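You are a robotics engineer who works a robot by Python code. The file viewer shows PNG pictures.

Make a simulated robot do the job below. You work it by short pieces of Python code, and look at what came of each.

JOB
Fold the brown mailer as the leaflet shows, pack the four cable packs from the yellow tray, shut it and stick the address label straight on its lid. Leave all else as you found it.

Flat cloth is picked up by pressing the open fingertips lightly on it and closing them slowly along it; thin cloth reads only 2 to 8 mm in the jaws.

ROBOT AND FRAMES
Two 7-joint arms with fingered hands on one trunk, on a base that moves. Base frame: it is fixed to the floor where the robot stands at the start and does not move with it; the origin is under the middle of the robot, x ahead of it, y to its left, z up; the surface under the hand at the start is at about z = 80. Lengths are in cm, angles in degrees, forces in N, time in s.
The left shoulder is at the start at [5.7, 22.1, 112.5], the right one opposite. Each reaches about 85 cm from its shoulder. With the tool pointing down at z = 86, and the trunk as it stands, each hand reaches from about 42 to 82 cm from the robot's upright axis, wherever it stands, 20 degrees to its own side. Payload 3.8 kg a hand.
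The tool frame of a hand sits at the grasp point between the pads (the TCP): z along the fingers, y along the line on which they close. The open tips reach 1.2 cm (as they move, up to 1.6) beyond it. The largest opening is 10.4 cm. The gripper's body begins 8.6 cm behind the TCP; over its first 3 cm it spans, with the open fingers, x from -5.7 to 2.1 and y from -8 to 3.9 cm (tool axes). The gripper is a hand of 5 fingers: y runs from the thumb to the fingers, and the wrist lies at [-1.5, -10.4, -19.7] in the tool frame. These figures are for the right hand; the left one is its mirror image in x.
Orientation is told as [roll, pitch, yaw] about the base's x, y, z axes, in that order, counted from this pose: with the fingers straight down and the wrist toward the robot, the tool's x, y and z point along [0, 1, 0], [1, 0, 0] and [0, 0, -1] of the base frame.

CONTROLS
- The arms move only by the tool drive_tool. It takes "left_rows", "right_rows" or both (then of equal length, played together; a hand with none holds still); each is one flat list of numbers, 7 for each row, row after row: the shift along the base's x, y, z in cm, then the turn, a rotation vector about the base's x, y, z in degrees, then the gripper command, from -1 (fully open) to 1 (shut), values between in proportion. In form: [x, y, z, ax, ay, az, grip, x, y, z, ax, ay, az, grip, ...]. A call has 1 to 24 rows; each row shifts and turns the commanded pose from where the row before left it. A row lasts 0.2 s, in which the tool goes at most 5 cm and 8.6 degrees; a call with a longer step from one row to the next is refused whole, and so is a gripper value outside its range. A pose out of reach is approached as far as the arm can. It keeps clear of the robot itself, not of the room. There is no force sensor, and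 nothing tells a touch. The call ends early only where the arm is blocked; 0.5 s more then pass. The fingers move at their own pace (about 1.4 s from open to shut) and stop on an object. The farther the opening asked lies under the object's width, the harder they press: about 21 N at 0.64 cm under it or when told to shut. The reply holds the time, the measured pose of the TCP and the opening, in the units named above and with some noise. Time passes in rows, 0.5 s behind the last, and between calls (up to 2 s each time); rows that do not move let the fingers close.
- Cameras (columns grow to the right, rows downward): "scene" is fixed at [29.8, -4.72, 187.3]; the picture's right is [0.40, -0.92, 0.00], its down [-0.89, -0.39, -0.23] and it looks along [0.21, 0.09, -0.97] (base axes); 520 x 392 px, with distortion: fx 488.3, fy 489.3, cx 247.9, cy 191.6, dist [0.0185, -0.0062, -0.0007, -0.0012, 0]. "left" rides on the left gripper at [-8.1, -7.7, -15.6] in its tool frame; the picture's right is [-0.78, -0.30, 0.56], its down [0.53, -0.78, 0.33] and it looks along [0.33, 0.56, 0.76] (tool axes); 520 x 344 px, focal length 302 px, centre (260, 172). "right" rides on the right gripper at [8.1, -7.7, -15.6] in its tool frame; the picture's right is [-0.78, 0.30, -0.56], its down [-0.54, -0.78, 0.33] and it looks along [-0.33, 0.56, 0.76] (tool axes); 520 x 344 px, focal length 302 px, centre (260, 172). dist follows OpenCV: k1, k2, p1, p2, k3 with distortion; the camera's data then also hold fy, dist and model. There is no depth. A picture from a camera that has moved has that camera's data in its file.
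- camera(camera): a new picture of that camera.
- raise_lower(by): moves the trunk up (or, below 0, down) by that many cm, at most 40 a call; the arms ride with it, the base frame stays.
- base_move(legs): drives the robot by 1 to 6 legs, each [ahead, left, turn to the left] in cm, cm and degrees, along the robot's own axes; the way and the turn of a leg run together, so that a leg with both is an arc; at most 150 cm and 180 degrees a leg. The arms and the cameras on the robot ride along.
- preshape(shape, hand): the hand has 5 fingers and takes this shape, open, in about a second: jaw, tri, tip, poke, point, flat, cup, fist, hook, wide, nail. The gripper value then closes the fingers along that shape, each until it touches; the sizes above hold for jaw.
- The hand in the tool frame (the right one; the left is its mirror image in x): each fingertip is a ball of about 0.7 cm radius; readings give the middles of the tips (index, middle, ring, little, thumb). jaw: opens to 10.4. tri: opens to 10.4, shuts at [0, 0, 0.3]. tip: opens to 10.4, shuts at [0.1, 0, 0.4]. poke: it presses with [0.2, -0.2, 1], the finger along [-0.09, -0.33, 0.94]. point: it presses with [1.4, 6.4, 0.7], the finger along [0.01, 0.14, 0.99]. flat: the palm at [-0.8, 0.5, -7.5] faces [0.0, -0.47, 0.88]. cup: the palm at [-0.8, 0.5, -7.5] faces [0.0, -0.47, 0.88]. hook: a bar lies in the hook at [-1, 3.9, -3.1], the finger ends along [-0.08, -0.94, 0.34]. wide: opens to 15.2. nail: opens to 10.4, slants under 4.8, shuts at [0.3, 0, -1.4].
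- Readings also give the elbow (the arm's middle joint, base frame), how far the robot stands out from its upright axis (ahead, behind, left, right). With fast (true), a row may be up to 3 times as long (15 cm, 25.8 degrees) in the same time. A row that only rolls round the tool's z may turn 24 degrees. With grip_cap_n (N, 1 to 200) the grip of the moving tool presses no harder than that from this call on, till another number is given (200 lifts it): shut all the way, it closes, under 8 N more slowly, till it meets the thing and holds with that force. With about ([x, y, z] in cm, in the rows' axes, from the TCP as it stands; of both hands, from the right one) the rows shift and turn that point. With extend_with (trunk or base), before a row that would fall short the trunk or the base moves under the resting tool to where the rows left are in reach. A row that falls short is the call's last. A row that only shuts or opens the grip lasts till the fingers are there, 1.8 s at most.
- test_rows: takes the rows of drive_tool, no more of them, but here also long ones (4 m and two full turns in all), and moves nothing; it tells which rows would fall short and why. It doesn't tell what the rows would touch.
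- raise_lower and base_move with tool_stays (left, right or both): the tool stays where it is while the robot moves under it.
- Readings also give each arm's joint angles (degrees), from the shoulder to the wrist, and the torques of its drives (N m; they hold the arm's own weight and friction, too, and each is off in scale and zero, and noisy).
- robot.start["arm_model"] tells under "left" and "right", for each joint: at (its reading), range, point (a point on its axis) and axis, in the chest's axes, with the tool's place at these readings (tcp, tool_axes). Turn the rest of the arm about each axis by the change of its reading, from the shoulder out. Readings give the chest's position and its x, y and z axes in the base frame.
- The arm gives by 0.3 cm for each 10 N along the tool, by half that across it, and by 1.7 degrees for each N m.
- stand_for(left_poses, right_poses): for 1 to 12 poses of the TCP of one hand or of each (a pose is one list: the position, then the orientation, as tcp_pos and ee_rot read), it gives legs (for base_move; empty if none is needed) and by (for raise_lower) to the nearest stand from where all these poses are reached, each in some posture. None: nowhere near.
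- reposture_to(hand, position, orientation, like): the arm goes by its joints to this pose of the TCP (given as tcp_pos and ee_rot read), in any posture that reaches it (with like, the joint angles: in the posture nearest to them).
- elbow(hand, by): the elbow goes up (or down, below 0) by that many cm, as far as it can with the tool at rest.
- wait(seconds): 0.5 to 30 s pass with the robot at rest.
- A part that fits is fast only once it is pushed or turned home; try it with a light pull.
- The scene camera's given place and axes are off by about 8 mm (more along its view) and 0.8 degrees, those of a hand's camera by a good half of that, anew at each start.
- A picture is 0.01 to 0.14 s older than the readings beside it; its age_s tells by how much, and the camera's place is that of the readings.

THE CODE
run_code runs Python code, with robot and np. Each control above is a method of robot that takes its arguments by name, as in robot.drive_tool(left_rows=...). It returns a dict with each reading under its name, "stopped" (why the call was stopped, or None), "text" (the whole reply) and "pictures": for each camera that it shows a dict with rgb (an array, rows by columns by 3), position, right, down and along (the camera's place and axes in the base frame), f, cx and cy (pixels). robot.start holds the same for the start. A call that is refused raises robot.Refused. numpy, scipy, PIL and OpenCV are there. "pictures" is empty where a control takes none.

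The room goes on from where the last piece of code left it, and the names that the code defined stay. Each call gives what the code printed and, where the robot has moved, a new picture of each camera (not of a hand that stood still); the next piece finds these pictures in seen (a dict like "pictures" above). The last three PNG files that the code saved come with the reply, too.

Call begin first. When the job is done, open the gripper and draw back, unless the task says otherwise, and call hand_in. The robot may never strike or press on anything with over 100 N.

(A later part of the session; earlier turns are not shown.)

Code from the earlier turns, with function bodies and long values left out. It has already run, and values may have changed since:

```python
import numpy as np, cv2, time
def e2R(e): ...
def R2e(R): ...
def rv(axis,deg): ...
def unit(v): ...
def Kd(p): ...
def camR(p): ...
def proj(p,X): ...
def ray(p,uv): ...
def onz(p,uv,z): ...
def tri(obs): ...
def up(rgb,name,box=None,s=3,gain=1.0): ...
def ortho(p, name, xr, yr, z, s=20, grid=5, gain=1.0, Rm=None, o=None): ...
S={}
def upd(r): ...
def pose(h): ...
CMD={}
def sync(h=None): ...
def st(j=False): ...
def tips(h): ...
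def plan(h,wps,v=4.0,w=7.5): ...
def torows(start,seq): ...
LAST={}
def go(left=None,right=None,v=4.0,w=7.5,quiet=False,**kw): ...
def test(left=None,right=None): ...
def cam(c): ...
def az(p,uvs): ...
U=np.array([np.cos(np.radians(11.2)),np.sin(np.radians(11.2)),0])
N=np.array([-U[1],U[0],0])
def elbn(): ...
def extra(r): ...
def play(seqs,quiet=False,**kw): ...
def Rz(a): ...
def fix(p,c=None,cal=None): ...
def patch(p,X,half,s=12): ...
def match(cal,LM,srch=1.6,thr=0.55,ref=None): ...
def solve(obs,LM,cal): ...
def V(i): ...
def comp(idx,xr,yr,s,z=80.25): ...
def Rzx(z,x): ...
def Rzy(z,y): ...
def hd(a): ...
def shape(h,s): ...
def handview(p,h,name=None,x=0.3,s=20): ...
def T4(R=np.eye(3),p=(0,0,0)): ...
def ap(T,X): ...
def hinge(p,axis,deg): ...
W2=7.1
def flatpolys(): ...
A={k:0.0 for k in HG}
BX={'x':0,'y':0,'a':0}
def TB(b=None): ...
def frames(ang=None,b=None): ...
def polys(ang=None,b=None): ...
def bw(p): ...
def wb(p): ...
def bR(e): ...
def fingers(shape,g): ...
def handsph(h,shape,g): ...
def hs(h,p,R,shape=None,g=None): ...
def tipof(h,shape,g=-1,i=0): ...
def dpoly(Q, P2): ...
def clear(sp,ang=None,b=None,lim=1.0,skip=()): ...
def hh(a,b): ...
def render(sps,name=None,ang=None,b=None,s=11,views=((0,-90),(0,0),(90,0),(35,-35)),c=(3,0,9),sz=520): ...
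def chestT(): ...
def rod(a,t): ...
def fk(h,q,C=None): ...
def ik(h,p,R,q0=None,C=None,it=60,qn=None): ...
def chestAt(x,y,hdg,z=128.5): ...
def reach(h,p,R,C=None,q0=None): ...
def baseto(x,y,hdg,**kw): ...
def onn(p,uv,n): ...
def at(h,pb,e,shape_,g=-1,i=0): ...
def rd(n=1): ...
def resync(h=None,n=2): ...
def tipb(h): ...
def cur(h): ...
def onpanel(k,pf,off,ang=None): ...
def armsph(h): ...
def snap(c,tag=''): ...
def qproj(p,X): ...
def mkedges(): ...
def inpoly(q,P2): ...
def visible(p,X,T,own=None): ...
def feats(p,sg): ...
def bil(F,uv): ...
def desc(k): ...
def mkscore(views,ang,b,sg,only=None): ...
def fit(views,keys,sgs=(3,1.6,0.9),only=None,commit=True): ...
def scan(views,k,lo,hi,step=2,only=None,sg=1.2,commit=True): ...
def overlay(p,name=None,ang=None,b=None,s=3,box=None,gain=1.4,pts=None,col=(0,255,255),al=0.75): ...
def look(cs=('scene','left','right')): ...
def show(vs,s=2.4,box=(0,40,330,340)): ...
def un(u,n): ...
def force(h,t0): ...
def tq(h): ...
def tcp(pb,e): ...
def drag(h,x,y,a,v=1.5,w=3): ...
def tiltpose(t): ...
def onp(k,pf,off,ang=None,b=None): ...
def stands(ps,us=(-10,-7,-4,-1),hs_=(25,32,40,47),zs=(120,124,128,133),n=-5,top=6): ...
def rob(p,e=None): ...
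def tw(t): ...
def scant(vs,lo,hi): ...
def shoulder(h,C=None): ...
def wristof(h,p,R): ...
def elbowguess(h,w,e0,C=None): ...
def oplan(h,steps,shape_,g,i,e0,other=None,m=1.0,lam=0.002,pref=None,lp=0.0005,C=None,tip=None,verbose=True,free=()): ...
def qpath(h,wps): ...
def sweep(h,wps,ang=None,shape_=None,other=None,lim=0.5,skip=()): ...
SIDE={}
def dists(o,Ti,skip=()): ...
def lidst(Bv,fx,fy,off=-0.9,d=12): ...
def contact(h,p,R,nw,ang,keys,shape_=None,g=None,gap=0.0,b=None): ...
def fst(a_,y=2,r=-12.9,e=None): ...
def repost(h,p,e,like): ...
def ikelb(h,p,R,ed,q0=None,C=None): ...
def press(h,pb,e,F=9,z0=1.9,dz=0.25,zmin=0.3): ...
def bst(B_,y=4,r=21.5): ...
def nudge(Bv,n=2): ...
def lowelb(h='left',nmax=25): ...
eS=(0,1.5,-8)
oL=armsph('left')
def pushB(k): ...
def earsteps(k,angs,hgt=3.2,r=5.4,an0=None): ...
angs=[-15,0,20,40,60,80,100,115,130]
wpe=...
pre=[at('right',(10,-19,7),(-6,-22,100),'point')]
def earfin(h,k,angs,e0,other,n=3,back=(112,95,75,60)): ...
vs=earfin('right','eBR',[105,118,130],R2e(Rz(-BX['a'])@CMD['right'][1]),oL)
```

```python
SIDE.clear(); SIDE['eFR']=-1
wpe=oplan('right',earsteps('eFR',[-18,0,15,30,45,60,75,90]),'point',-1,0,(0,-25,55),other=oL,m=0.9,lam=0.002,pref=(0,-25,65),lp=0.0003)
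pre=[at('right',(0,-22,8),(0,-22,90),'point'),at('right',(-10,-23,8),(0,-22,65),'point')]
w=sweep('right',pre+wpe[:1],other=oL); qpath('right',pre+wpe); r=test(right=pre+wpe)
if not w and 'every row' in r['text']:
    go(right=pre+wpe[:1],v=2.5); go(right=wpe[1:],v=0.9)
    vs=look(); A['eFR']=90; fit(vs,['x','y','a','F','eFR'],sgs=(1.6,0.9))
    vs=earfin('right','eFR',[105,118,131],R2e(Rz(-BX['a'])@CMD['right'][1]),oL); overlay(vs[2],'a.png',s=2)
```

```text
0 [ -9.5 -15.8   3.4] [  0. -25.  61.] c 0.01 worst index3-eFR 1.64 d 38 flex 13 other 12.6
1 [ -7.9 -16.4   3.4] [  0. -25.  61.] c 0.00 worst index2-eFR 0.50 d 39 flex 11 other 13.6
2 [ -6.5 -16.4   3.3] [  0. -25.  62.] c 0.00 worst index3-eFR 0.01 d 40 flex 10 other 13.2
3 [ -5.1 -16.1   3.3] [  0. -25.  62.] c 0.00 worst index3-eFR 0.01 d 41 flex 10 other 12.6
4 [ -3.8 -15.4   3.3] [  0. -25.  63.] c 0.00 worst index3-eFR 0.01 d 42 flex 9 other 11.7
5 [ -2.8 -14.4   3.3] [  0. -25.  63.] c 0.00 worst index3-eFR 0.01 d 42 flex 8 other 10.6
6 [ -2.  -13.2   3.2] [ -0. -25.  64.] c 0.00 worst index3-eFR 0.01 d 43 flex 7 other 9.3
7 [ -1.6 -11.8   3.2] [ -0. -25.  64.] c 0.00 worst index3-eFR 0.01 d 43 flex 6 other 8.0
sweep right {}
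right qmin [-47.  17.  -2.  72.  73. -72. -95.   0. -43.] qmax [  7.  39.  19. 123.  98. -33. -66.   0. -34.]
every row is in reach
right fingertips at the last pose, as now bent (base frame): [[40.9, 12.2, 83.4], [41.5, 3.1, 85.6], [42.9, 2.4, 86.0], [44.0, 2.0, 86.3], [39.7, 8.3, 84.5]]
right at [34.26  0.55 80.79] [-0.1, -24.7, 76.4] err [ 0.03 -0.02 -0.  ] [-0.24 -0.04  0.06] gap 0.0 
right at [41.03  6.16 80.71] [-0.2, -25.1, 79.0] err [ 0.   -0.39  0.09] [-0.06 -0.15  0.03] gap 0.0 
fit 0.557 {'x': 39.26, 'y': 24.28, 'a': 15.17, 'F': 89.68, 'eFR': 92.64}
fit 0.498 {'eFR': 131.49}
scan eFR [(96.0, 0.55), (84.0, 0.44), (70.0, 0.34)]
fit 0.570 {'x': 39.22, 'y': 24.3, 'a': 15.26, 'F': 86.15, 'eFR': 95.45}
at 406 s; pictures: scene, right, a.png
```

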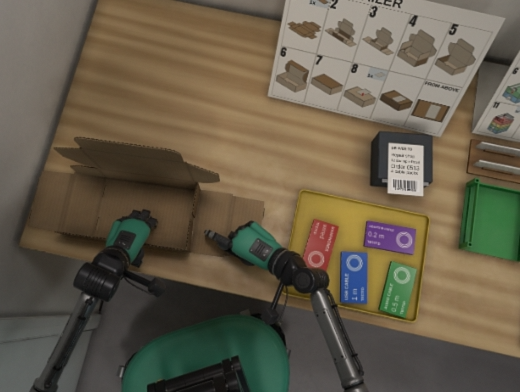

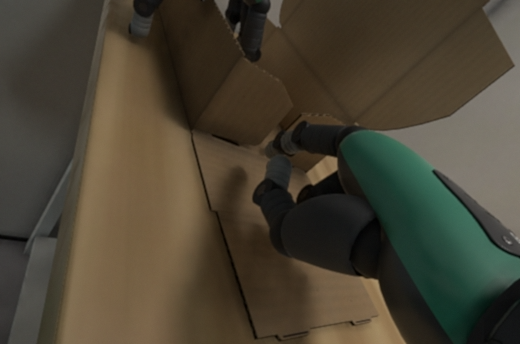

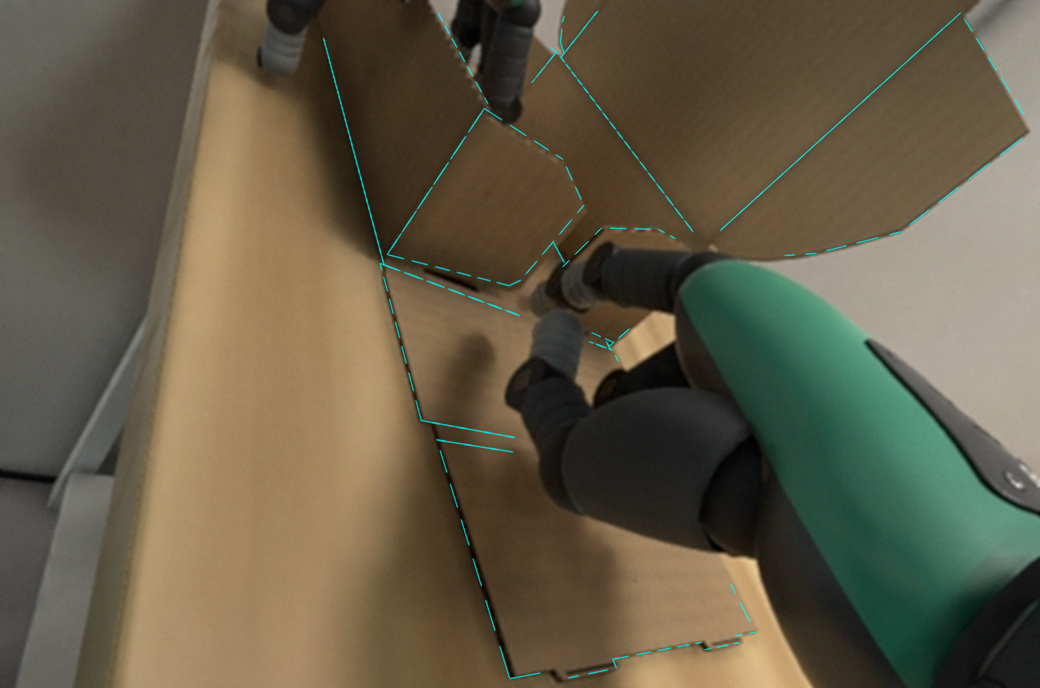

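```python
SIDE.clear()
go(right=[at('right',(-4,-20,9),(0,-20,62),'point'),at('right',(-6,-24,16),(0,-5,55),'point')],v=3); shape('right','jaw')
def pinchF(h,y,z=4.3,cap=10):
    pb=onp('F',(-W2-z,y),0); e=(0,A['F']-90,0)
    go(**{h:tcp(pb,e)},v=1.5,quiet=True); go(**{h:(None,None,0.6)},quiet=True); go(**{h:(None,None,1)},grip_cap_n=cap); print(S[h+'_fingertips'])
go(left=tcp((-7.3,-1,3),eS),v=1); pinchF('left',-1)
tg=un(42.5,11.8); drag('left',tg[0],tg[1],18,v=1.2,w=2.5)
go(left=(None,None,0),grip_cap_n=200)
vs=look(); fit(vs,['x','y','a','F','B'],sgs=(2,1.2,0.9)); show(vs[:1]); print(BX['x']*U[0]+BX['y']*U[1],BX['x']*N[0]+BX['y']*N[1])
```

```text
right at [38.98 -6.98 95.41] [-0.3, -5.1, 69.8] err [ 0.07 -0.18 -0.1 ] [-0.01 -0.32 -0.48] gap 9.6 
left at [32.36 21.45 83.11] [0.2, 1.4, 7.1] err [-0.08  0.04  0.03] [ 0.21 -0.07 -0.16] gap 6.57 elbn 23.9
left at [32.26 21.28 84.6 ] [-0.1, -4.0, 15.3] err [-0.09 -0.11  0.09] [-0.06 -0.17  0.04] gap 0.11 elbn 22.4
[[-0.63, 0.61, 0.38], [1.09, 0.75, 0.28], [2.76, 0.71, 0.05], [4.25, 0.57, -1.21], [0.03, -0.79, 0.35]]
left at [32.55 16.51 84.71] [-0.2, -3.9, 18.2] err [-0.13 -0.09  0.2 ] [-0.17 -0.11  0.19] gap 0.01 elbn 21.1
left at [32.54 16.53 84.72] [-0.2, -3.9, 18.1] err [-0.14 -0.07  0.21] [-0.17 -0.11  0.09] gap 5.06 elbn 21.1
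fit 0.566 {'x': 39.08, 'y': 20.4, 'a': 23.83, 'F': 85.19, 'B': 88.82}
42.294529683378656 12.423460324961617
at 419 s; pictures: scene, right, left, a.png
```

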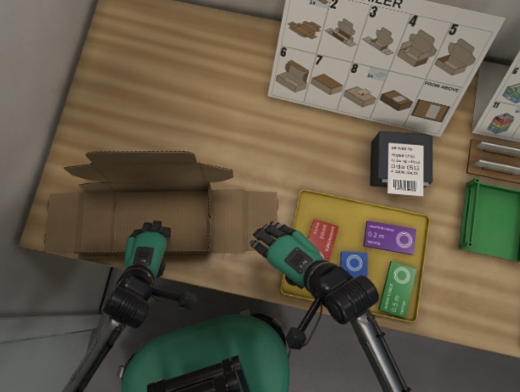

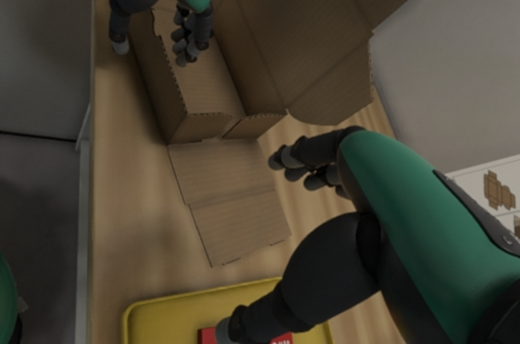

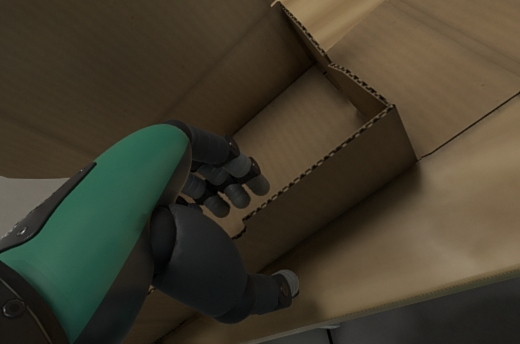

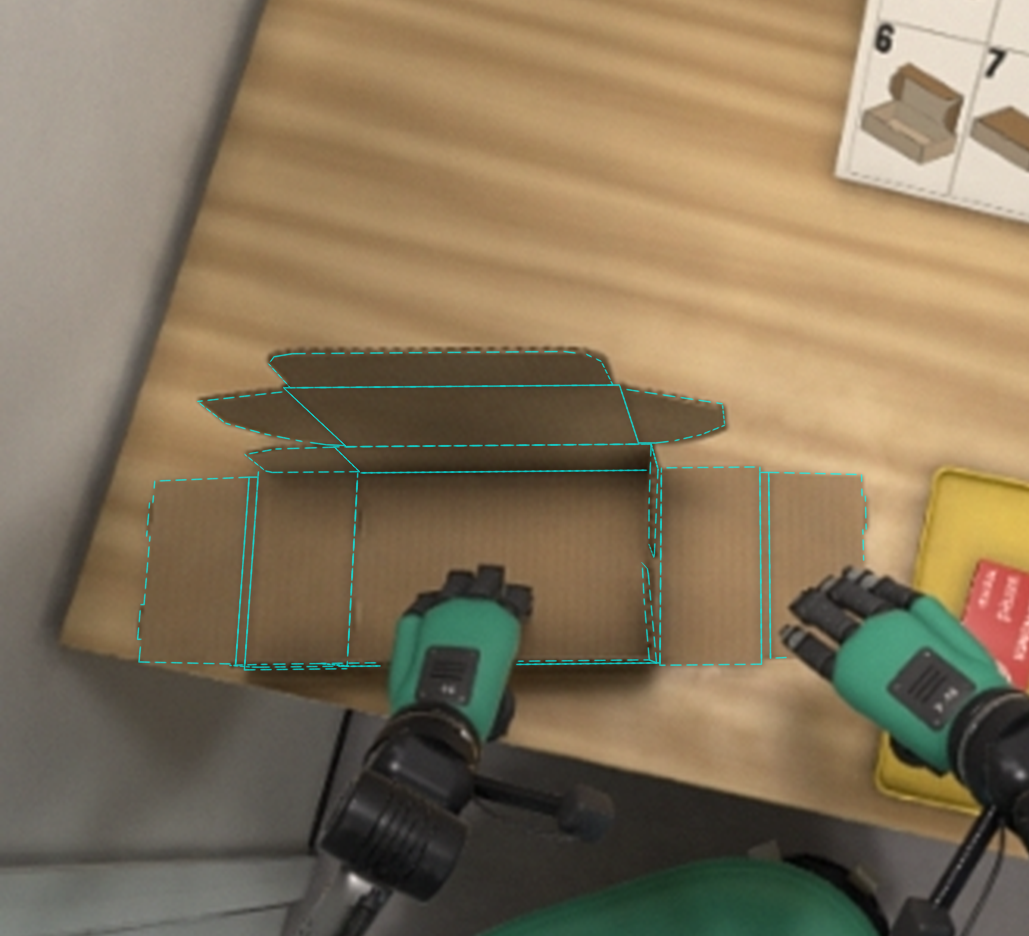

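```python
go(left=[tcp((-7.3,-1,12),(0,-3,-5)),tcp((-12,13,14),(0,0,-15))],v=3); lowelb()
eH=(-3,0,68); pH=tcp((-0.5,-2,1.0),eH); spH=hs('right',*pH,'jaw',0.85); print(clear(spH,lim=1.5),reach('right',*pH))
SIDE['eBL']=-1
for sh,e0 in(('point',(0,5,-60)),('poke',(0,0,-30)),('tip',(0,0,0))):
    print(sh); w=oplan('left',earsteps('eBL',[-15,0,30,60,90,130]),sh,-1,0,e0,other=spH,m=0.8,lam=0.001)
```

```text
left at [22.87 27.45 93.97] [0.0, 0.1, 8.8] err [ 0.02  0.   -0.11] [-0.02  0.1  -0.03] gap 5.03 elbn 33.2
elbn 19.9 [-1.1, 10.8, -15.2, 126.5, 17.2, -84.0, -8.3]
{'base': ('index3', -0.41), 'table': ('index3', -0.13)} e 0.0 q [ 14.  20. -29.  92.  37. -59. -28.] elb [ 27. -22. 102.] n -27
point
0 [ 9.4 15.9  3.3] [  5.   1. -27.] c 0.65 worst thumb3-eBL 0.10 d 54 flex 58 other 14.7
1 [ 8.  16.3  3.3] [ -4.  19. -17.] c 0.74 worst index2-eBL 0.27 d 56 flex 75 other 14.6
2 [ 5.2 16.1  3.4] [ -6.  21. -18.] c 0.02 worst index2-eBL 0.51 d 55 flex 81 other 13.7
3 [ 2.9 14.4  3.4] [ -8.  21. -18.] c 0.00 worst index2-eBL 0.54 d 53 flex 84 other 11.8
4 [ 1.8 11.8  3.5] [-11.  20. -19.] c 0.02 worst index2-eBL 0.53 d 52 flex 83 other 9.3
5 [2.5 8.1 3.4] [-15.  12. -17.] c 0.09 worst index2-eBL 0.53 d 50 flex 74 other 5.8
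poke
0 [ 9.4 15.9  3.3] [-23.  25.  36.] c 0.77 worst thumb2-eBL 0.47 d 60 flex 60 other 14.1
1 [ 8.  16.3  3.3] [-18.  35.  55.] c 1.72 worst thumb2-eBL -0.15 d 60 flex 69 other 14.4
2 [ 5.2 16.1  3.4] [-9. 40. 66.] c 0.24 worst thumb2-eBL 0.33 d 60 flex 78 other 13.7
3 [ 2.9 14.4  3.4] [-9. 45. 66.] c 0.02 worst thumb2-eBL 0.56 d 58 flex 83 other 12.0
4 [ 1.8 11.8  3.5] [-12.  52.  65.] c 0.06 worst cam-dL 1.58 d 58 flex 84 other 9.4
5 [2.5 8.1 3.4] [-31.  44.  56.] c 0.27 worst cam-dL 1.53 d 53 flex 68 other 5.8
tip
0 [ 9.4 15.9  3.3] [-17.  22.   3.] c 0.14 worst middle1-eBL 0.65 d 57 flex 74 other 12.4
1 [ 8.  16.3  3.3] [-16.  22.   3.] c 0.00 worst wrist-wall 1.63 d 56 flex 76 other 12.8
2 [ 5.2 16.1  3.4] [-16.  22.   3.] c 0.00 worst index3-eBL 0.01 d 53 flex 80 other 13.1
3 [ 2.9 14.4  3.4] [-16.  25.   3.] c 0.01 worst thumb3-eFL 0.78 d 52 flex 84 other 12.0
4 [ 1.8 11.8  3.5] [-17.  25.   3.] c 0.00 worst index1-eBL 0.74 d 51 flex 84 other 9.4
5 [2.5 8.1 3.4] [-31.  27.   6.] c 0.27 worst thumb3-F 0.73 d 51 flex 79 other 5.8
at 426 s; pictures: scene, left
```

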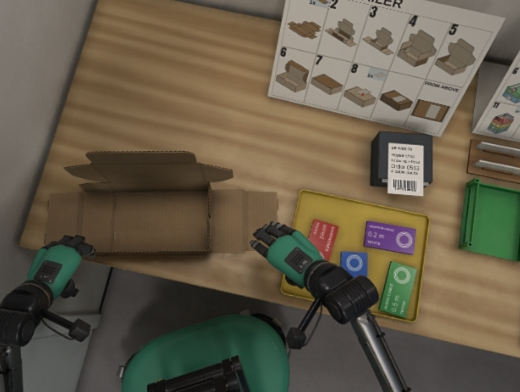

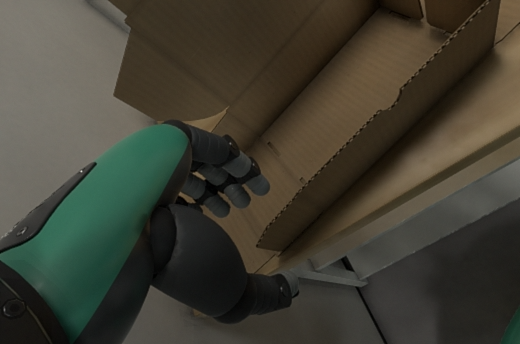

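```python
go(left=tcp((-9,9,14),(0,10,-10)),right=tcp((-8,-22,18),(0,0,50))+(0.85,))
rb=un(-1,-8); baseto(rb[0],rb[1],40); resync(); shape('left','point')
vs=look(); fit(vs,['x','y','a','F','B'],sgs=(1.6,0.9))
wps=[tcp((-2,-12,13),eH),tcp((-0.7,-2,10),eH),tcp((-0.5,-2,3),eH)]; w=sweep('right',wps,other=armsph('left'))
```

```text
left at [27.22 24.91 94.16] [0.1, 9.9, 14.0] err [ 0.01 -0.09  0.08] [ 0.12 -0.07  0.16] gap 5.03 elbn 22.1
right at [40.88 -3.14 98.02] [0.1, -0.1, 73.5] err [ 0.23 -0.19 -0.06] [ 0.12  0.07 -0.33] gap 1.37 
[] None [1.17, -8.44, 40.1] elbn 18.9
fit 0.579 {'x': 39.17, 'y': 20.37, 'a': 23.76, 'F': 86.06, 'B': 88.96}
sweep right {'other': ('index1/index2', 1.31, 30)}
at 433 s; pictures: scene, right, left
```

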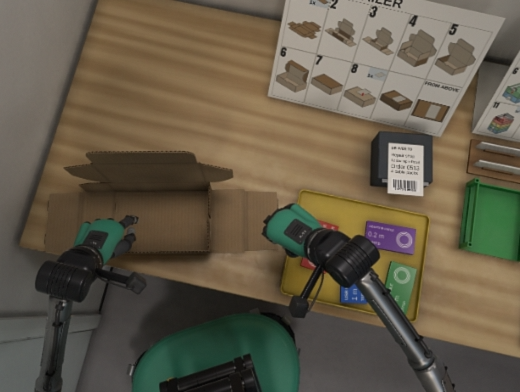

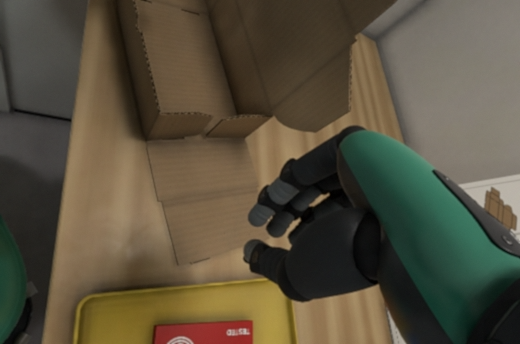

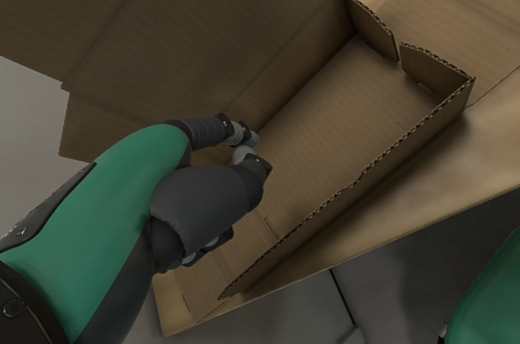

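```python
spH=hs('right',*tcp((-0.5,-2,1.0),eH),'jaw',0.85); SIDE.clear()
ap_=[((1,17,11),{}),((5.5,19,8.5),{}),((9,19,6),{}),((9.2,17.8,4),{})]
wa=oplan('left',ap_+earsteps('eBL',[-10,0,15,30,45,60,75,90],r=5.7),'point',-1,0,(-6,18,-18),other=spH,m=0.8,lam=0.003,pref=(-6,19,-18),lp=0.001)
w=sweep('left',wa[:5]); qpath('left',wa); r=test(left=wa)
```

```text
0 [ 1 17 11] [ -6.  19. -18.] c 0.00 worst wrist-wall 1.61 d 48 flex 96 other 13.9
1 [ 5.5 19.   8.5] [  1.  19. -14.] c 0.17 worst wrist-wall 1.53 d 52 flex 87 other 16.4
2 [ 9 19  6] [  2.  19. -12.] c 0.08 worst wrist-wall 1.59 d 56 flex 78 other 16.8
3 [ 9.2 17.8  4. ] [  0.  19. -14.] c 0.05 worst wrist-wall 1.73 d 57 flex 75 other 15.7
4 [ 9.  16.4  3.3] [ -4.  23. -16.] c 0.47 worst thumb3-eBL 0.23 d 59 flex 76 other 14.8
5 [ 8.  16.7  3.3] [ -4.  23. -15.] c 0.06 worst palm-dL 0.70 d 58 flex 78 other 14.7
6 [ 6.5 16.7  3.4] [ -4.  22. -16.] c 0.02 worst index2-eBL 0.53 d 56 flex 80 other 14.4
7 [ 5.  16.3  3.4] [ -5.  22. -16.] c 0.02 worst index2-eBL 0.55 d 55 flex 82 other 13.8
8 [ 3.7 15.6  3.4] [ -6.  22. -17.] c 0.01 worst index2-eBL 0.54 d 54 flex 83 other 12.9
9 [ 2.6 14.5  3.4] [ -7.  21. -18.] c 0.01 worst index2-eBL 0.53 d 53 flex 84 other 11.8
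10 [ 1.9 13.2  3.4] [ -9.  21. -18.] c 0.02 worst index2-eBL 0.51 d 52 flex 85 other 10.6
11 [ 1.5 11.8  3.4] [-10.  20. -19.] c 0.04 worst index2-eBL 0.47 d 51 flex 84 other 9.3
sweep left {'eBL': ('thumb3', 0.23, 31)}
left qmin [ 17.   5. -22.  51.  18. -97. -19.   0.  21.] qmax [ 46.  15. -13. 111.  32. -78.   1.   0.  26.]
every row is in reach
left fingertips at the last pose, as now bent (base frame): [[36.2, 31.7, 83.7], [30.4, 34.4, 90.6], [29.8, 35.9, 90.7], [29.8, 37.2, 91.0], [34.0, 31.7, 86.9]]
at 433 s; pictures: scene
```

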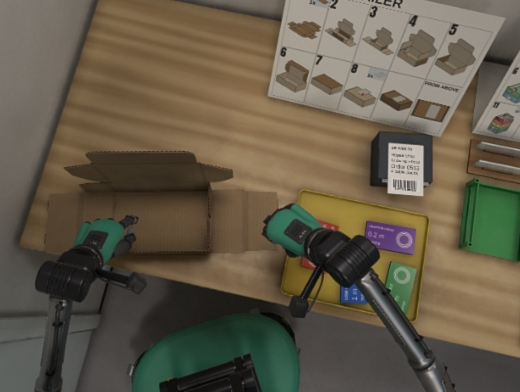

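```python
go(left=wa[:2],v=2.5); print(elbn())
go(right=wps,v=2.5); t0R=press('right',(-0.5,-2),eH,F=9); oR=armsph('right')
go(left=wa[2:5],v=1.2); go(left=wa[5:],v=0.9)
vs=look(); A['eBL']=90; fit(vs,['x','y','a','B','eBL'],sgs=(1.6,0.9)); overlay(vs[2],'a.png',s=2)
```

```text
left at [30.16 40.04 90.52] [0.1, 19.0, 10.1] err [-0.28 -0.23 -0.11] [-0.4  -0.08  0.16] gap 9.58 elbn 26.9
26.9
right at [39.63 18.43 83.4 ] [-2.9, 0.1, 91.9] err [0.11 0.09 0.32] [-0.1   0.1   0.14] gap 0.91 
press right z 0.65 [-0.71 -2.27 11.78] tips z [1.17 1.23 1.77 3.01 1.28]
left at [34.65 39.42 85.87] [-4.0, 22.6, 7.7] err [-0.15 -0.15  0.14] [-0.05 -0.31 -0.03] gap 9.58 elbn 25.5
left at [29.51 32.41 85.6 ] [-9.8, 19.5, 5.4] err [-0.12 -0.14  0.21] [ 0.18 -0.03  0.18] gap 0.0 elbn 24.8
fit 0.491 {'x': 39.17, 'y': 20.61, 'a': 23.98, 'B': 89.38, 'eBL': 91.56}
at 450 s; pictures: scene, right, left, a.png
```

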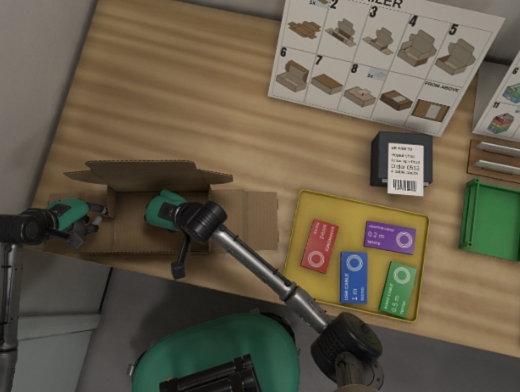

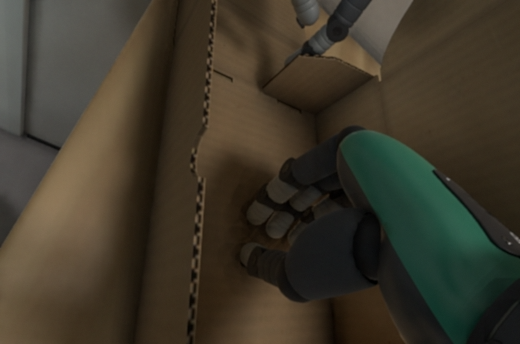

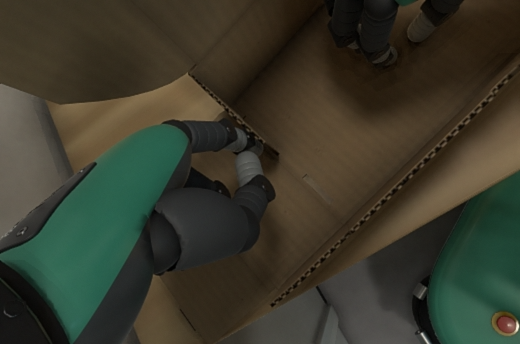

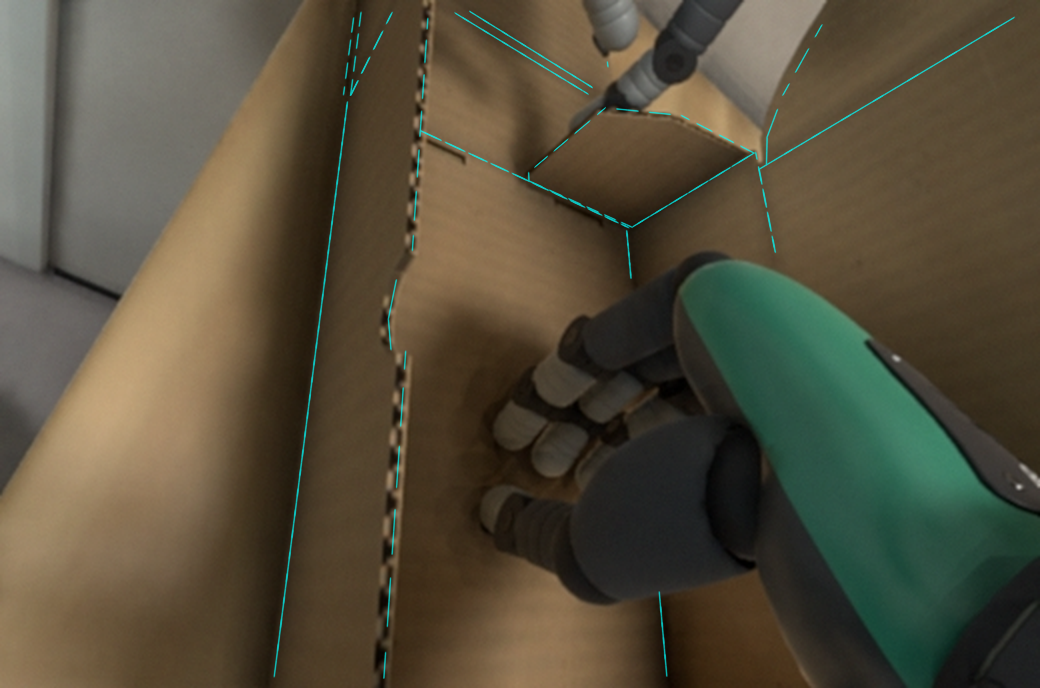

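```python
vs=earfin('left','eBL',[105,118,131],R2e(Rz(-BX['a'])@CMD['left'][1]),oR)
SIDE.clear(); SIDE['eFL']=-1
wpe=oplan('left',earsteps('eFL',[-18,0,15,30,45,60,75,90,110,131]),'point',-1,0,(-10,-15,-30),other=oR,m=0.9,lam=0.002,pref=(-15,-10,-30),lp=0.0003)
pre=[at('left',(0,15,10),(-8,15,-18),'point'),at('left',(-10,16,11),(-10,0,-25),'point')]
w=sweep('left',pre+wpe[:1],other=oR); qpath('left',pre+wpe); r=test(left=pre+wpe)
```

```text
fit 0.698 {'eBL': 128.53}
scan eBL [(94.0, 0.74), (80.0, 0.52)]
fit 0.555 {'x': 39.13, 'y': 20.47, 'a': 23.94, 'B': 89.24, 'eBL': 93.73}
0 [-9.8 15.8  3.2] [ -7. -10. -24.] c 0.05 worst wrist-wall 1.69 d 43 flex 63 other 16.0
1 [-8.2 16.4  3.3] [ -6. -10. -23.] c 0.06 worst wrist-wall 1.70 d 43 flex 61 other 15.6
2 [-6.7 16.4  3.4] [ -5. -10. -22.] c 0.06 worst wrist-wall 1.68 d 44 flex 60 other 15.0
3 [-5.4 16.1  3.5] [ -5. -10. -22.] c 0.05 worst wrist-wall 1.70 d 44 flex 60 other 14.2
4 [-4.1 15.4  3.6] [ -6.  -9. -23.] c 0.05 worst wrist-wall 1.71 d 45 flex 60 other 13.2
5 [-3.1 14.4  3.6] [ -7.  -9. -24.] c 0.04 worst index3-eFL 0.01 d 46 flex 60 other 12.0
6 [-2.3 13.2  3.7] [ -8.  -9. -25.] c 0.03 worst index3-eFL 0.01 d 46 flex 60 other 10.7
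7 [-1.9 11.8  3.7] [ -9.  -9. -25.] c 0.02 worst index3-eFL 0.01 d 47 flex 60 other 9.3
8 [-2.   9.9  3.7] [-12. -10. -29.] c 0.08 worst thumb3-eFL 0.70 d 48 flex 63 other 7.5
9 [-2.7  8.   3.7] [-13.   0. -46.] c 1.11 worst thumb3-eFL 0.55 d 52 flex 80 other 5.9
sweep left {}
left qmin [-12.  18. -19.  79.  39. -90. -47.   0.  21.] qmax [ 25.  30.   0. 115.  60. -56.  -9.   0.  27.]
every row is in reach
left fingertips at the last pose, as now bent (base frame): [[33.1, 26.6, 83.8], [28.1, 32.6, 89.0], [28.4, 34.1, 89.0], [28.9, 35.3, 89.2], [30.3, 28.0, 86.6]]
at 456 s; pictures: scene, left
```

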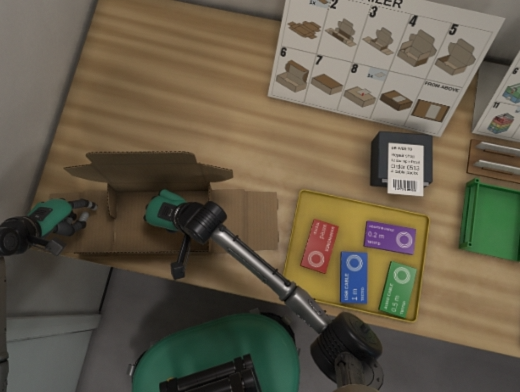

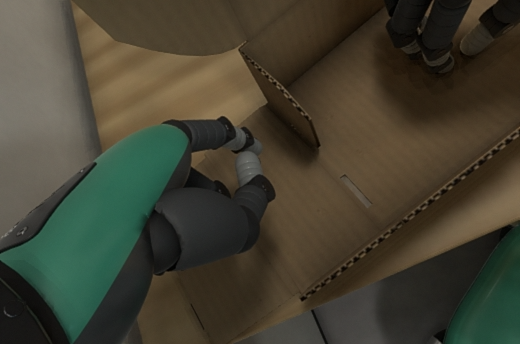

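```python
def gol(wps,v=3,w=7.5,nmax=26,ch=3):
    if isinstance(wps,tuple): wps=[wps]
    seq=plan('left',wps,v,w); mx=0
    for i in range(0,len(seq),ch):
        if elbn()>nmax:
            r=upd(robot.elbow(hand='left',by=-2.0))
        play({'left':seq[i:i+ch]},quiet=True); mx=max(mx,elbn())
        if not LAST['ok']: break
    p,R=pose('left'); print('left at',wb(p),'err',p-CMD['left'][0],'elbn',elbn(),'max',mx)
gol(pre+wpe[:1],v=2.5); gol(wpe[1:8],v=0.9,ch=5)
vs=look(); A['eFL']=90; fit(vs,['x','y','a','F','eFL'],sgs=(1.6,0.9))
vs=earfin('left','eFL',[105,118,131],R2e(Rz(-BX['a'])@CMD['left'][1]),oR); overlay(vs[2],'a.png',s=2); print(elbn())
```

```text
left at [-14.7   19.42   1.98] err [ 0.21 -0.08  0.12] elbn 16.7 max 26.6
left at [-7.27 15.54  2.63] err [-0.24 -0.23  0.17] elbn 19.2 max 19.2
fit 0.548 {'x': 39.04, 'y': 20.58, 'a': 23.58, 'F': 91.27, 'eFL': 90.27}
fit 0.580 {'eFL': 130.94}
scan eFL [(92.0, 0.49), (106.0, 0.26)]
fit 0.552 {'x': 39.09, 'y': 20.45, 'a': 23.8, 'F': 87.36, 'eFL': 90.41}
24.3
at 472 s; pictures: scene, left, a.png
```

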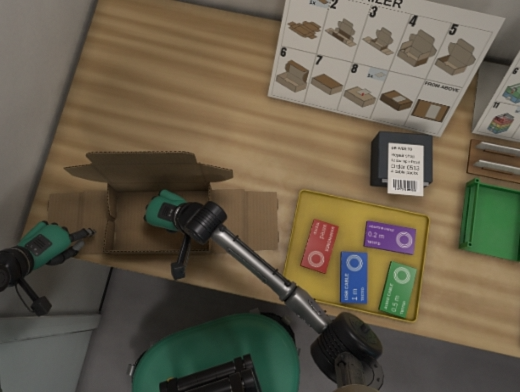

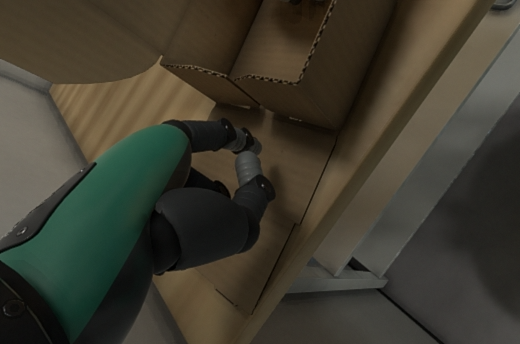

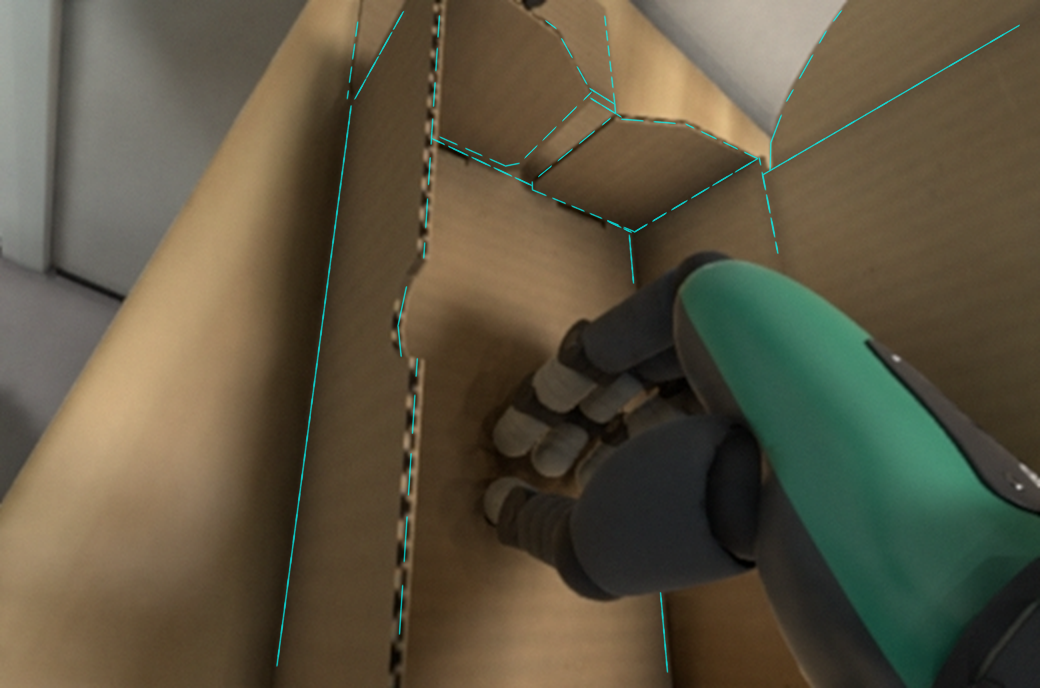

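```python
SIDE.clear()
gol([at('left',(-5,15,12),(-5,-5,-20),'point')])
go(right=[tcp((-0.7,-2,10.5),eH),tcp((-3,-14,14),eH),tcp((-10,-26,16),(0,0,50))],v=3)
gol(tcp((-10,6,14),(0,-3,-6))); shape('left','jaw'); resync()
vs=look(); fit(vs,['x','y','a','F','B'],sgs=(1.6,0.9))
def pinchF(h,y,z=4.3,cap=10):
    pb=onp('F',(-W2-z,y),0); e=(0,A['F']-90,-5.8 if h=='left' else 5.8)
    wps=[tcp(pb+[0,0,7],e)+(0,),tcp(pb,e)]; sweep(h,wps)
    go(**{h:wps},v=2,quiet=True); go(**{h:(None,None,0.6)},quiet=True); go(**{h:(None,None,1)},grip_cap_n=cap); print(S[h+'_fingertips'])
pinchF('left',2)
vs=look(); fit(vs,['x','y','a'],sgs=(2,1.2,0.9))
tg=un(40,13); drag('left',tg[0],tg[1],10,v=1.2,w=2.5); vs=look(); fit(vs,['x','y','a'],sgs=(2,1.2,0.9))
tg=un(37,13); drag('left',tg[0],tg[1],2,v=1.2,w=2.5)
go(left=(None,None,0),grip_cap_n=200)
vs=look(); fit(vs,['x','y','a','F','B'],sgs=(2,1.2,0.9)); print(BX['x']*U[0]+BX['y']*U[1],BX['x']*N[0]+BX['y']*N[1])
```

```text
left at [-10.42  18.43  11.4 ] err [-0.    0.02  0.09] elbn 21.1 max 21.1
right at [40.25 -7.29 96.17] [0.0, 0.2, 74.0] err [-0.18  0.08  0.09] [-0.19  0.06  0.2 ] gap 0.74 
left at [-10.08   5.85  14.19] err [-0.02 -0.17  0.19] elbn 17.9 max 17.9
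fit 0.593 {'x': 39.14, 'y': 20.24, 'a': 23.81, 'F': 86.94, 'B': 88.94}
sweep left {}
left at [31.71 19.2  84.44] [0.2, -3.1, 18.2] err [ 0.08  0.09 -0.07] [0.2  0.02 0.2 ] gap 0.0 elbn 17.9
[[-0.59, 0.45, 0.44], [1.09, 0.43, 0.39], [2.86, 0.29, 0.0], [4.21, 0.21, -1.17], [-0.03, -0.88, 0.31]]
fit 0.578 {'x': 39.01, 'y': 20.41, 'a': 24.33}
left at [29.1  21.1  84.52] [0.0, -3.2, 4.0] err [-0.14  0.01  0.01] [ 0.01 -0.14  0.32] gap 0.0 elbn 23.2
fit 0.361 {'x': 35.41, 'y': 21.04, 'a': 12.89}
left at [27.63 21.13 84.53] [0.1, -3.0, -6.9] err [-0.09 -0.03  0.02] [0.11 0.04 0.31] gap 0.0 elbn 26.0
left at [27.63 21.12 84.52] [0.1, -2.8, -6.8] err [-0.09 -0.04  0.01] [0.13 0.24 0.41] gap 5.08 elbn 26.0
fit 0.567 {'x': 34.86, 'y': 19.97, 'a': 4.93, 'F': 86.91, 'B': 88.8}
38.07009675362031 12.81554645300144
at 491 s; pictures: scene, right, left
```

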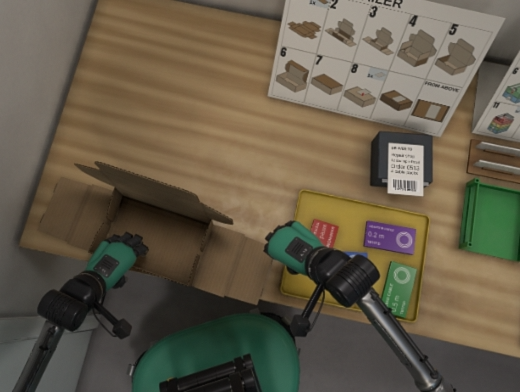

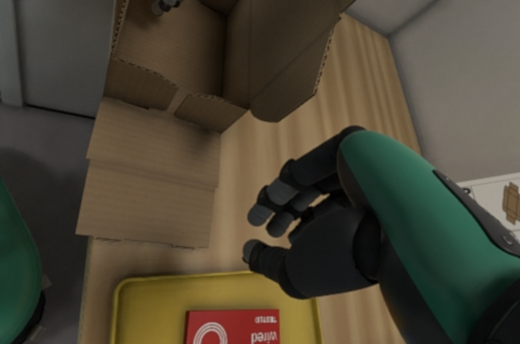

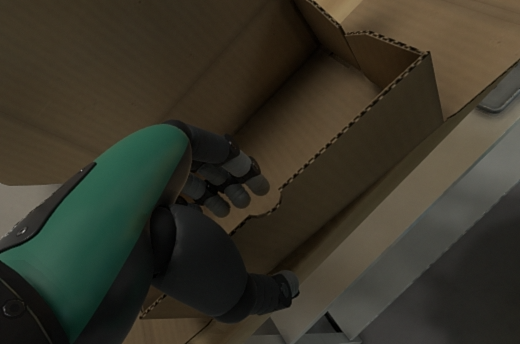

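```python
def refit(keys=(),vs=None,thr=0.47,rng=(1.5,5)):
    vs=vs or look(); a,b=fit(vs,['x','y','a']+list(keys),sgs=(2,1.2,0.9),commit=False); sc=mkscore(vs,a,b,0.9)(a,b)
    if sc<thr:
        b0=dict(BX); cand=[]; s=mkscore(vs,A,BX,2)
        for dx in np.linspace(-rng[0],rng[0],7):
            for dy in np.linspace(-rng[0],rng[0],7):
                for da in np.linspace(-rng[1],rng[1],7):
                    bb=dict(b0,x=b0['x']+dx,y=b0['y']+dy,a=b0['a']+da); cand.append((s(A,bb),len(cand),bb))
        cand.sort(reverse=True)
        for _,_,bb in cand[:3]:
            BX.update(bb); a2,b2=fit(vs,['x','y','a']+list(keys),sgs=(1.6,0.9),commit=False); s2=mkscore(vs,a2,b2,0.9)(a2,b2)
            if s2>sc: a,b,sc=a2,b2,s2
    A.update(a); BX.update(b); print('u %.1f n %.1f a %.1f score %.2f'%(BX['x']*U[0]+BX['y']*U[1],BX['x']*N[0]+BX['y']*N[1],BX['a'],sc)); return vs
pb=onp('F',(-W2-4.3,2),0); go(left=tcp(pb,(0,-3,-5.8)),quiet=True); go(left=(None,None,0.6),quiet=True); go(left=(None,None,1),grip_cap_n=10,quiet=True); refit()
tg=un(36.8,13); drag('left',tg[0],tg[1],1.5,v=1.0,w=2); go(left=(None,None,-0.3),grip_cap_n=200); vs=refit(['F','B'])
print(bw([(-6.6,-26,0),(-7.1,-11.2,0),(-7.1,11.2,0)])@U,bw([(-6.6,-26,0),(6.6,-26.2,0)])@N)
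SIDE.clear(); SIDE.update(IR=-1,SR=-1,spR=-1)
def sidesteps(n,angs,x=-5.0,r=24,off=-0.85):
    s=1 if n=='L' else -1; out=[]
    for a_ in angs:
        an={'S'+n:a_,'sp'+n:min(8,a_*0.4),'I'+n:min(6,a_*0.3)}; out.append((onp('I'+n,(x,s*r),off,an),an))
    return out
oL=hs('left',*tcp((-5.5,-1,1.2),(0,3,-8)),'jaw',-0.3)
steps=[((-10,-25.5,-2),{}),((-5.6,-24.6,-2),{})]+sidesteps('R',[5,12,20],x=-5.4,r=24.4)+sidesteps('R',[30,42,55,68,80,88],x=-4.5)
for sh,i,e0 in(('flat',1,(0,-15,35)),('point',0,(0,-60,35))):
    print(sh); w=oplan('right',steps,sh,-1,i,e0,other=oL,m=0.7,lam=0.002)
```

```text
fit 0.566 {'x': 34.7, 'y': 19.93, 'a': 5.12}
u 37.9 n 12.8 a 5.1 score 0.57
left at [26.33 21.69 84.52] [-0.1, -3.1, -4.2] err [-0.02 -0.07  0.01] [-0.11 -0.09  0.28] gap 0.07 elbn 26.2
left at [26.31 21.66 84.5 ] [0.0, -3.0, -4.3] err [-0.04 -0.1  -0.01] [-0.    0.    0.19] gap 6.81 elbn 26.2
fit 0.576 {'x': 33.79, 'y': 20.46, 'a': 5.14, 'F': 86.64, 'B': 88.57}
u 37.1 n 13.5 a 5.1 score 0.58
[27.81 28.88 31.24] [-11.65 -13.25]
flat
0 [-10.  -25.5  -2. ] [  0. -15.  35.] c 0.00 worst ring3-IR 3.29 d 40 flex 64 other 21.8
1 [ -5.6 -24.6  -2. ] [ -1. -18.  32.] c 0.07 worst middle2-IR 0.30 d 40 flex 62 other 20.8
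2 [ -5.4 -24.4   0.8] [ -4. -38.  31.] c 1.62 worst middle2-IR -0.30 d 47 flex 77 other 20.3
3 [ -5.4 -24.2   2.9] [ -5. -45.  34.] c 0.20 worst middle2-IR 0.06 d 48 flex 79 other 19.1
4 [ -5.4 -23.5   5.2] [ -5. -45.  37.] c 0.03 worst index3-IR 0.32 d 46 flex 77 other 17.1
5 [ -4.5 -22.1   7. ] [-17. -46.  54.] c 0.52 worst index3-IR 0.01 d 45 flex 68 other 15.9
6 [ -4.5 -20.4   9.1] [-24. -45.  65.] c 0.24 worst index3-IR 0.13 d 42 flex 61 other 13.8
7 [ -4.5 -18.2  11. ] [-28. -43.  73.] c 0.18 worst index3-IR 0.18 d 40 flex 51 other 11.4
8 [ -4.5 -15.6  12.3] [-29. -41.  80.] c 0.15 worst index3-IR 0.21 d 38 flex 41 other 9.2
9 [ -4.5 -13.   12.9] [-28. -38.  84.] c 0.12 worst index3-IR 0.22 d 37 flex 31 other 7.5
10 [ -4.5 -11.2  13. ] [-27. -36.  88.] c 0.08 worst index3-IR 0.28 d 36 flex 22 other 6.7
point
0 [-10.  -25.5  -2. ] [  0. -60.  35.] c 0.00 worst index3-IR 3.21 d 55 flex 94 other 23.5
1 [ -5.6 -24.6  -2. ] [  0. -60.  35.] c 0.00 worst index2-IR 0.71 d 55 flex 87 other 21.6
2 [ -5.4 -24.4   0.8] [  2. -72.  32.] c 0.51 worst index2-IR 0.11 d 57 flex 98 other 21.2
3 [ -5.4 -24.2   2.9] [  2. -73.  33.] c 0.01 worst index2-IR 0.15 d 56 flex 96 other 20.5
4 [ -5.4 -23.5   5.2] [  2. -73.  33.] c 0.00 worst index3-IR 0.01 d 54 flex 93 other 18.5
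5 [ -4.5 -22.1   7. ] [  2. -73.  33.] c 0.00 worst index3-IR 0.01 d 52 flex 89 other 17.0
6 [ -4.5 -20.4   9.1] [  2. -73.  33.] c 0.00 worst index3-IR 0.01 d 50 flex 86 other 14.7
7 [ -4.5 -18.2  11. ] [  2. -73.  33.] c 0.00 worst index3-IR 0.01 d 48 flex 83 other 12.1
8 [ -4.5 -15.6  12.3] [  2. -73.  33.] c 0.00 worst index3-IR 0.01 d 48 flex 81 other 9.7
9 [ -4.5 -13.   12.9] [  2. -73.  33.] c 0.00 worst index3-IR 0.01 d 48 flex 79 other 7.5
10 [ -4.5 -11.2  13. ] [  2. -73.  33.] c 0.00 worst index3-IR 0.01 d 48 flex 78 other 6.3
at 497 s; pictures: scene, left
```

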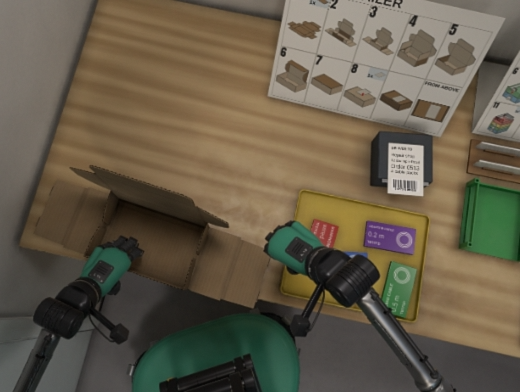

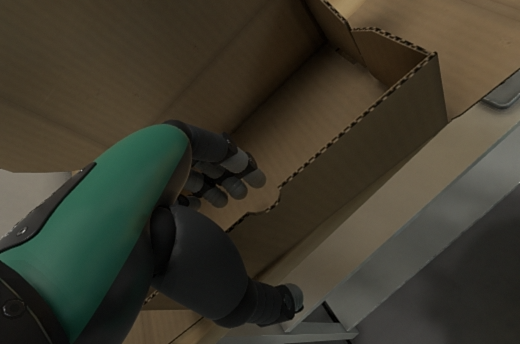

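```python
eS=(0,2,-8); go(left=tcp((-5.8,2,3.5),eS),v=1.5); t0L=press('left',(-5.6,2),eS,F=8); oL=armsph('left')
shape('right','flat'); refit()
def sidepath(h,n,lst,shape_,g=-1,i=1):
    s=1 if n=='L' else -1; out=[]
    for an,x,r,e in lst:
        an={k+n:v for k,v in zip(('S','sp','I'),an)}; p,R=at(h,onp('I'+n,(x,s*r),-0.85,an),e,shape_,g,i)
        p,inf=contact(h,p,R,frames(an)['I'+n][:3,2],an,['I'+n,'sp'+n,'S'+n],shape_,g); out.append((p,R))
        sp=hs(h,p,R,shape_,g); print(list(an.values()),inf,{k:v for k,v in clear(sp,an,lim=0.6).items() if k!='I'+n},'oth',hh(sp,oL if h=='right' else oR)[2],'d %.0f'%np.linalg.norm(wristof(h,p,R)-shoulder(h)))
    return out
pre=[at('right',(-10,-27,8),(0,-10,42),'flat',i=1),at('right',(-10.5,-27,-1.8),(0,-20,36),'flat',i=1),at('right',(-5.8,-24.7,-1.8),(0,-20,36),'flat',i=1)]
w=sweep('right',pre,other=oL)
wl=sidepath('right','R',[((0,0,0),-5.8,24.7,(0,-20,36)),((8,3,2),-5.7,24.6,(0,-20,36)),((16,4,3),-5.4,24.5,(-3,-20,38)),((28,5,4),-4.5,24.3,(-6,-20,45)),((42,5,4),-3.5,24,(-8,-20,54)),((56,5,4),-2.5,24,(-8,-18,62)),((70,5,4),-2,24,(-8,-15,68)),((82,5,4),-1.5,24,(-8,-12,72)),((88,8,5),-1.5,24,(-8,-10,74))],'flat')
qpath('right',pre+wl); r=test(right=pre+wl)
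```

```text
left at [27.83 21.71 83.62] [0.0, 2.1, -2.8] err [-0.01 -0.22  0.04] [0.   0.1  0.06] gap 6.8 elbn 25.5
press left z 0.90 [3.17 1.75 8.4 ] tips z [0.87 0.95 1.28 2.5  1.17]
fit 0.566 {'x': 33.87, 'y': 20.45, 'a': 5.09}
u 37.2 n 13.5 a 5.1 score 0.57
sweep right {'IR': ('middle2', 0.19, 43), 'table': ('ring3', 0.32, 43)}
[0, 0, 0] ('IR', 'middle2', np.float64(-0.85), array([ -6.9, -25.5])) {'table': ('ring3', 0.32)} oth 23.24 d 41
[8, 3, 2] ('IR', 'middle2', np.float64(-0.7), array([ -6.8, -25.6])) {} oth 21.53 d 38
[16, 4, 3] ('IR', 'middle2', np.float64(-0.55), array([ -6.6, -25.6])) {} oth 20.09 d 36
[28, 5, 4] ('IR', 'index3', np.float64(-0.45), array([ -7. , -23.6])) {} oth 18.37 d 33
[42, 5, 4] ('IR', 'index3', np.float64(-0.3), array([ -6.1, -23.7])) {} oth 16.52 d 30
[56, 5, 4] ('IR', 'index3', np.float64(-0.1), array([ -5.1, -23.9])) {} oth 14.5 d 28
[70, 5, 4] ('IR', 'middle3', np.float64(0.05), array([ -2., -24.])) {} oth 12.2 d 26
[82, 5, 4] ('IR', 'middle3', np.float64(0.05), array([ -1.5, -24. ])) {} oth 10.37 d 26
[88, 8, 5] ('IR', 'middle3', np.float64(0.05), array([ -1.5, -24. ])) {} oth 9.11 d 26
right qmin [ -65.  -22. -127.  104.   36.  -65. -171.    0.  -53.] qmax [ 71.  74.  18. 143. 163.  47. -13.   8. -29.]
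right hand would fall short: row 1, 2, 3, 4, 5, 6, 7, 8, 9 (row 1: joint 4 at its end (1 is at the shoulder); short by 23.9 cm and 27.0 degrees; another posture of the arm reaches the last pose; with extend_with the robot looks for a place from which the rows are in reach)
right fingertips at the last pose, as now bent (base frame): [[30.8, 8.5, 93.1], [33.3, 8.6, 92.5], [35.1, 7.3, 93.0], [36.7, 4.5, 94.3], [26.3, 4.9, 94.2]]
at 502 s; pictures: scene, right, left
```

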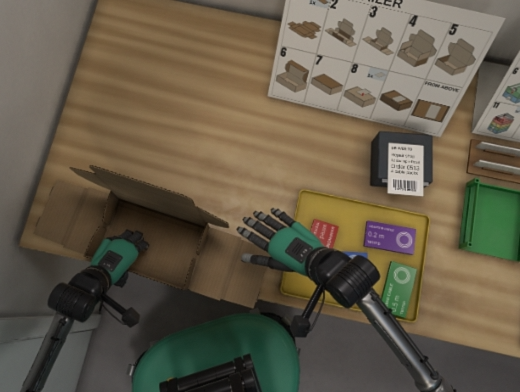

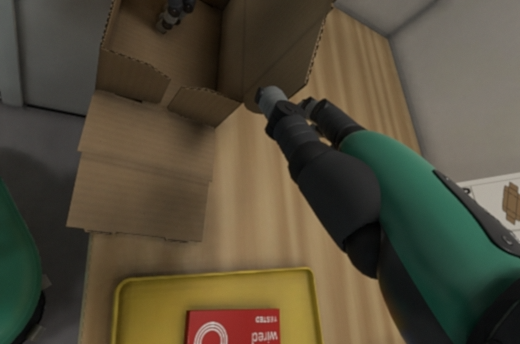

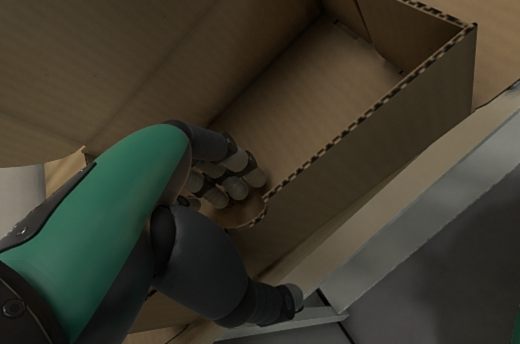

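```python
go(left=[tcp((-5.8,2,11),eS),tcp((-8,2,14),eS)],v=3)
rb=un(-13,-8); baseto(rb[0],rb[1],20,tool_stays='both'); resync(); st(1); lowelb(); refit()
qpath('right',pre+wl); r=test(right=pre+wl)
```

```text
left at [25.63 21.77 94.14] [0.0, 2.0, -2.7] err [-0.09  0.04  0.06] [0.   0.   0.21] gap 6.81 elbn 27.8
[] None [-11.6, -9.76, 20.8] elbn 31.3
left [25.26, 22.13, 94.12] [-0.2, 1.9, -2.3] gap 6.81 jaw elb [-15.19, 28.95, 105.18]
   q [13.5, 34.3, -20.3, 115.8, 33.5, -76.0, 9.1] tq [8.77, 3.13, 5.18, 5.47, -0.13, 0.95, -0.21]
right [40.2, -6.83, 96.24] [0.1, 0.0, 74.7] gap 0.0 flat elb [15.93, -39.5, 107.21]
   q [27.5, 33.8, -23.7, 100.5, 58.5, -76.0, -26.0] tq [13.29, 2.98, 6.07, 6.64, 0.56, 0.69, 0.17]
t 511.0 stopped None base [-11.6, -9.76, 20.8] chest [-13.3, -10.77, 128.46]
elbn 21.7 [7.9, 12.9, -6.4, 115.8, 21.5, -85.2, -8.7]
fit 0.567 {'x': 33.86, 'y': 20.4, 'a': 5.17}
u 37.2 n 13.4 a 5.2 score 0.57
right qmin [-43.  16. -43. 103.  -0. -71. -20.   0. -49.] qmax [ 19.  47. -11. 135.  55.  -6.   5.   0. -38.]
every row is in reach
right fingertips at the last pose, as now bent (base frame): [[30.8, 8.5, 93.2], [33.3, 9.0, 93.1], [35.2, 7.7, 93.7], [36.7, 5.0, 94.8], [27.0, 5.0, 94.3]]
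at 513 s; pictures: scene, right, left
```

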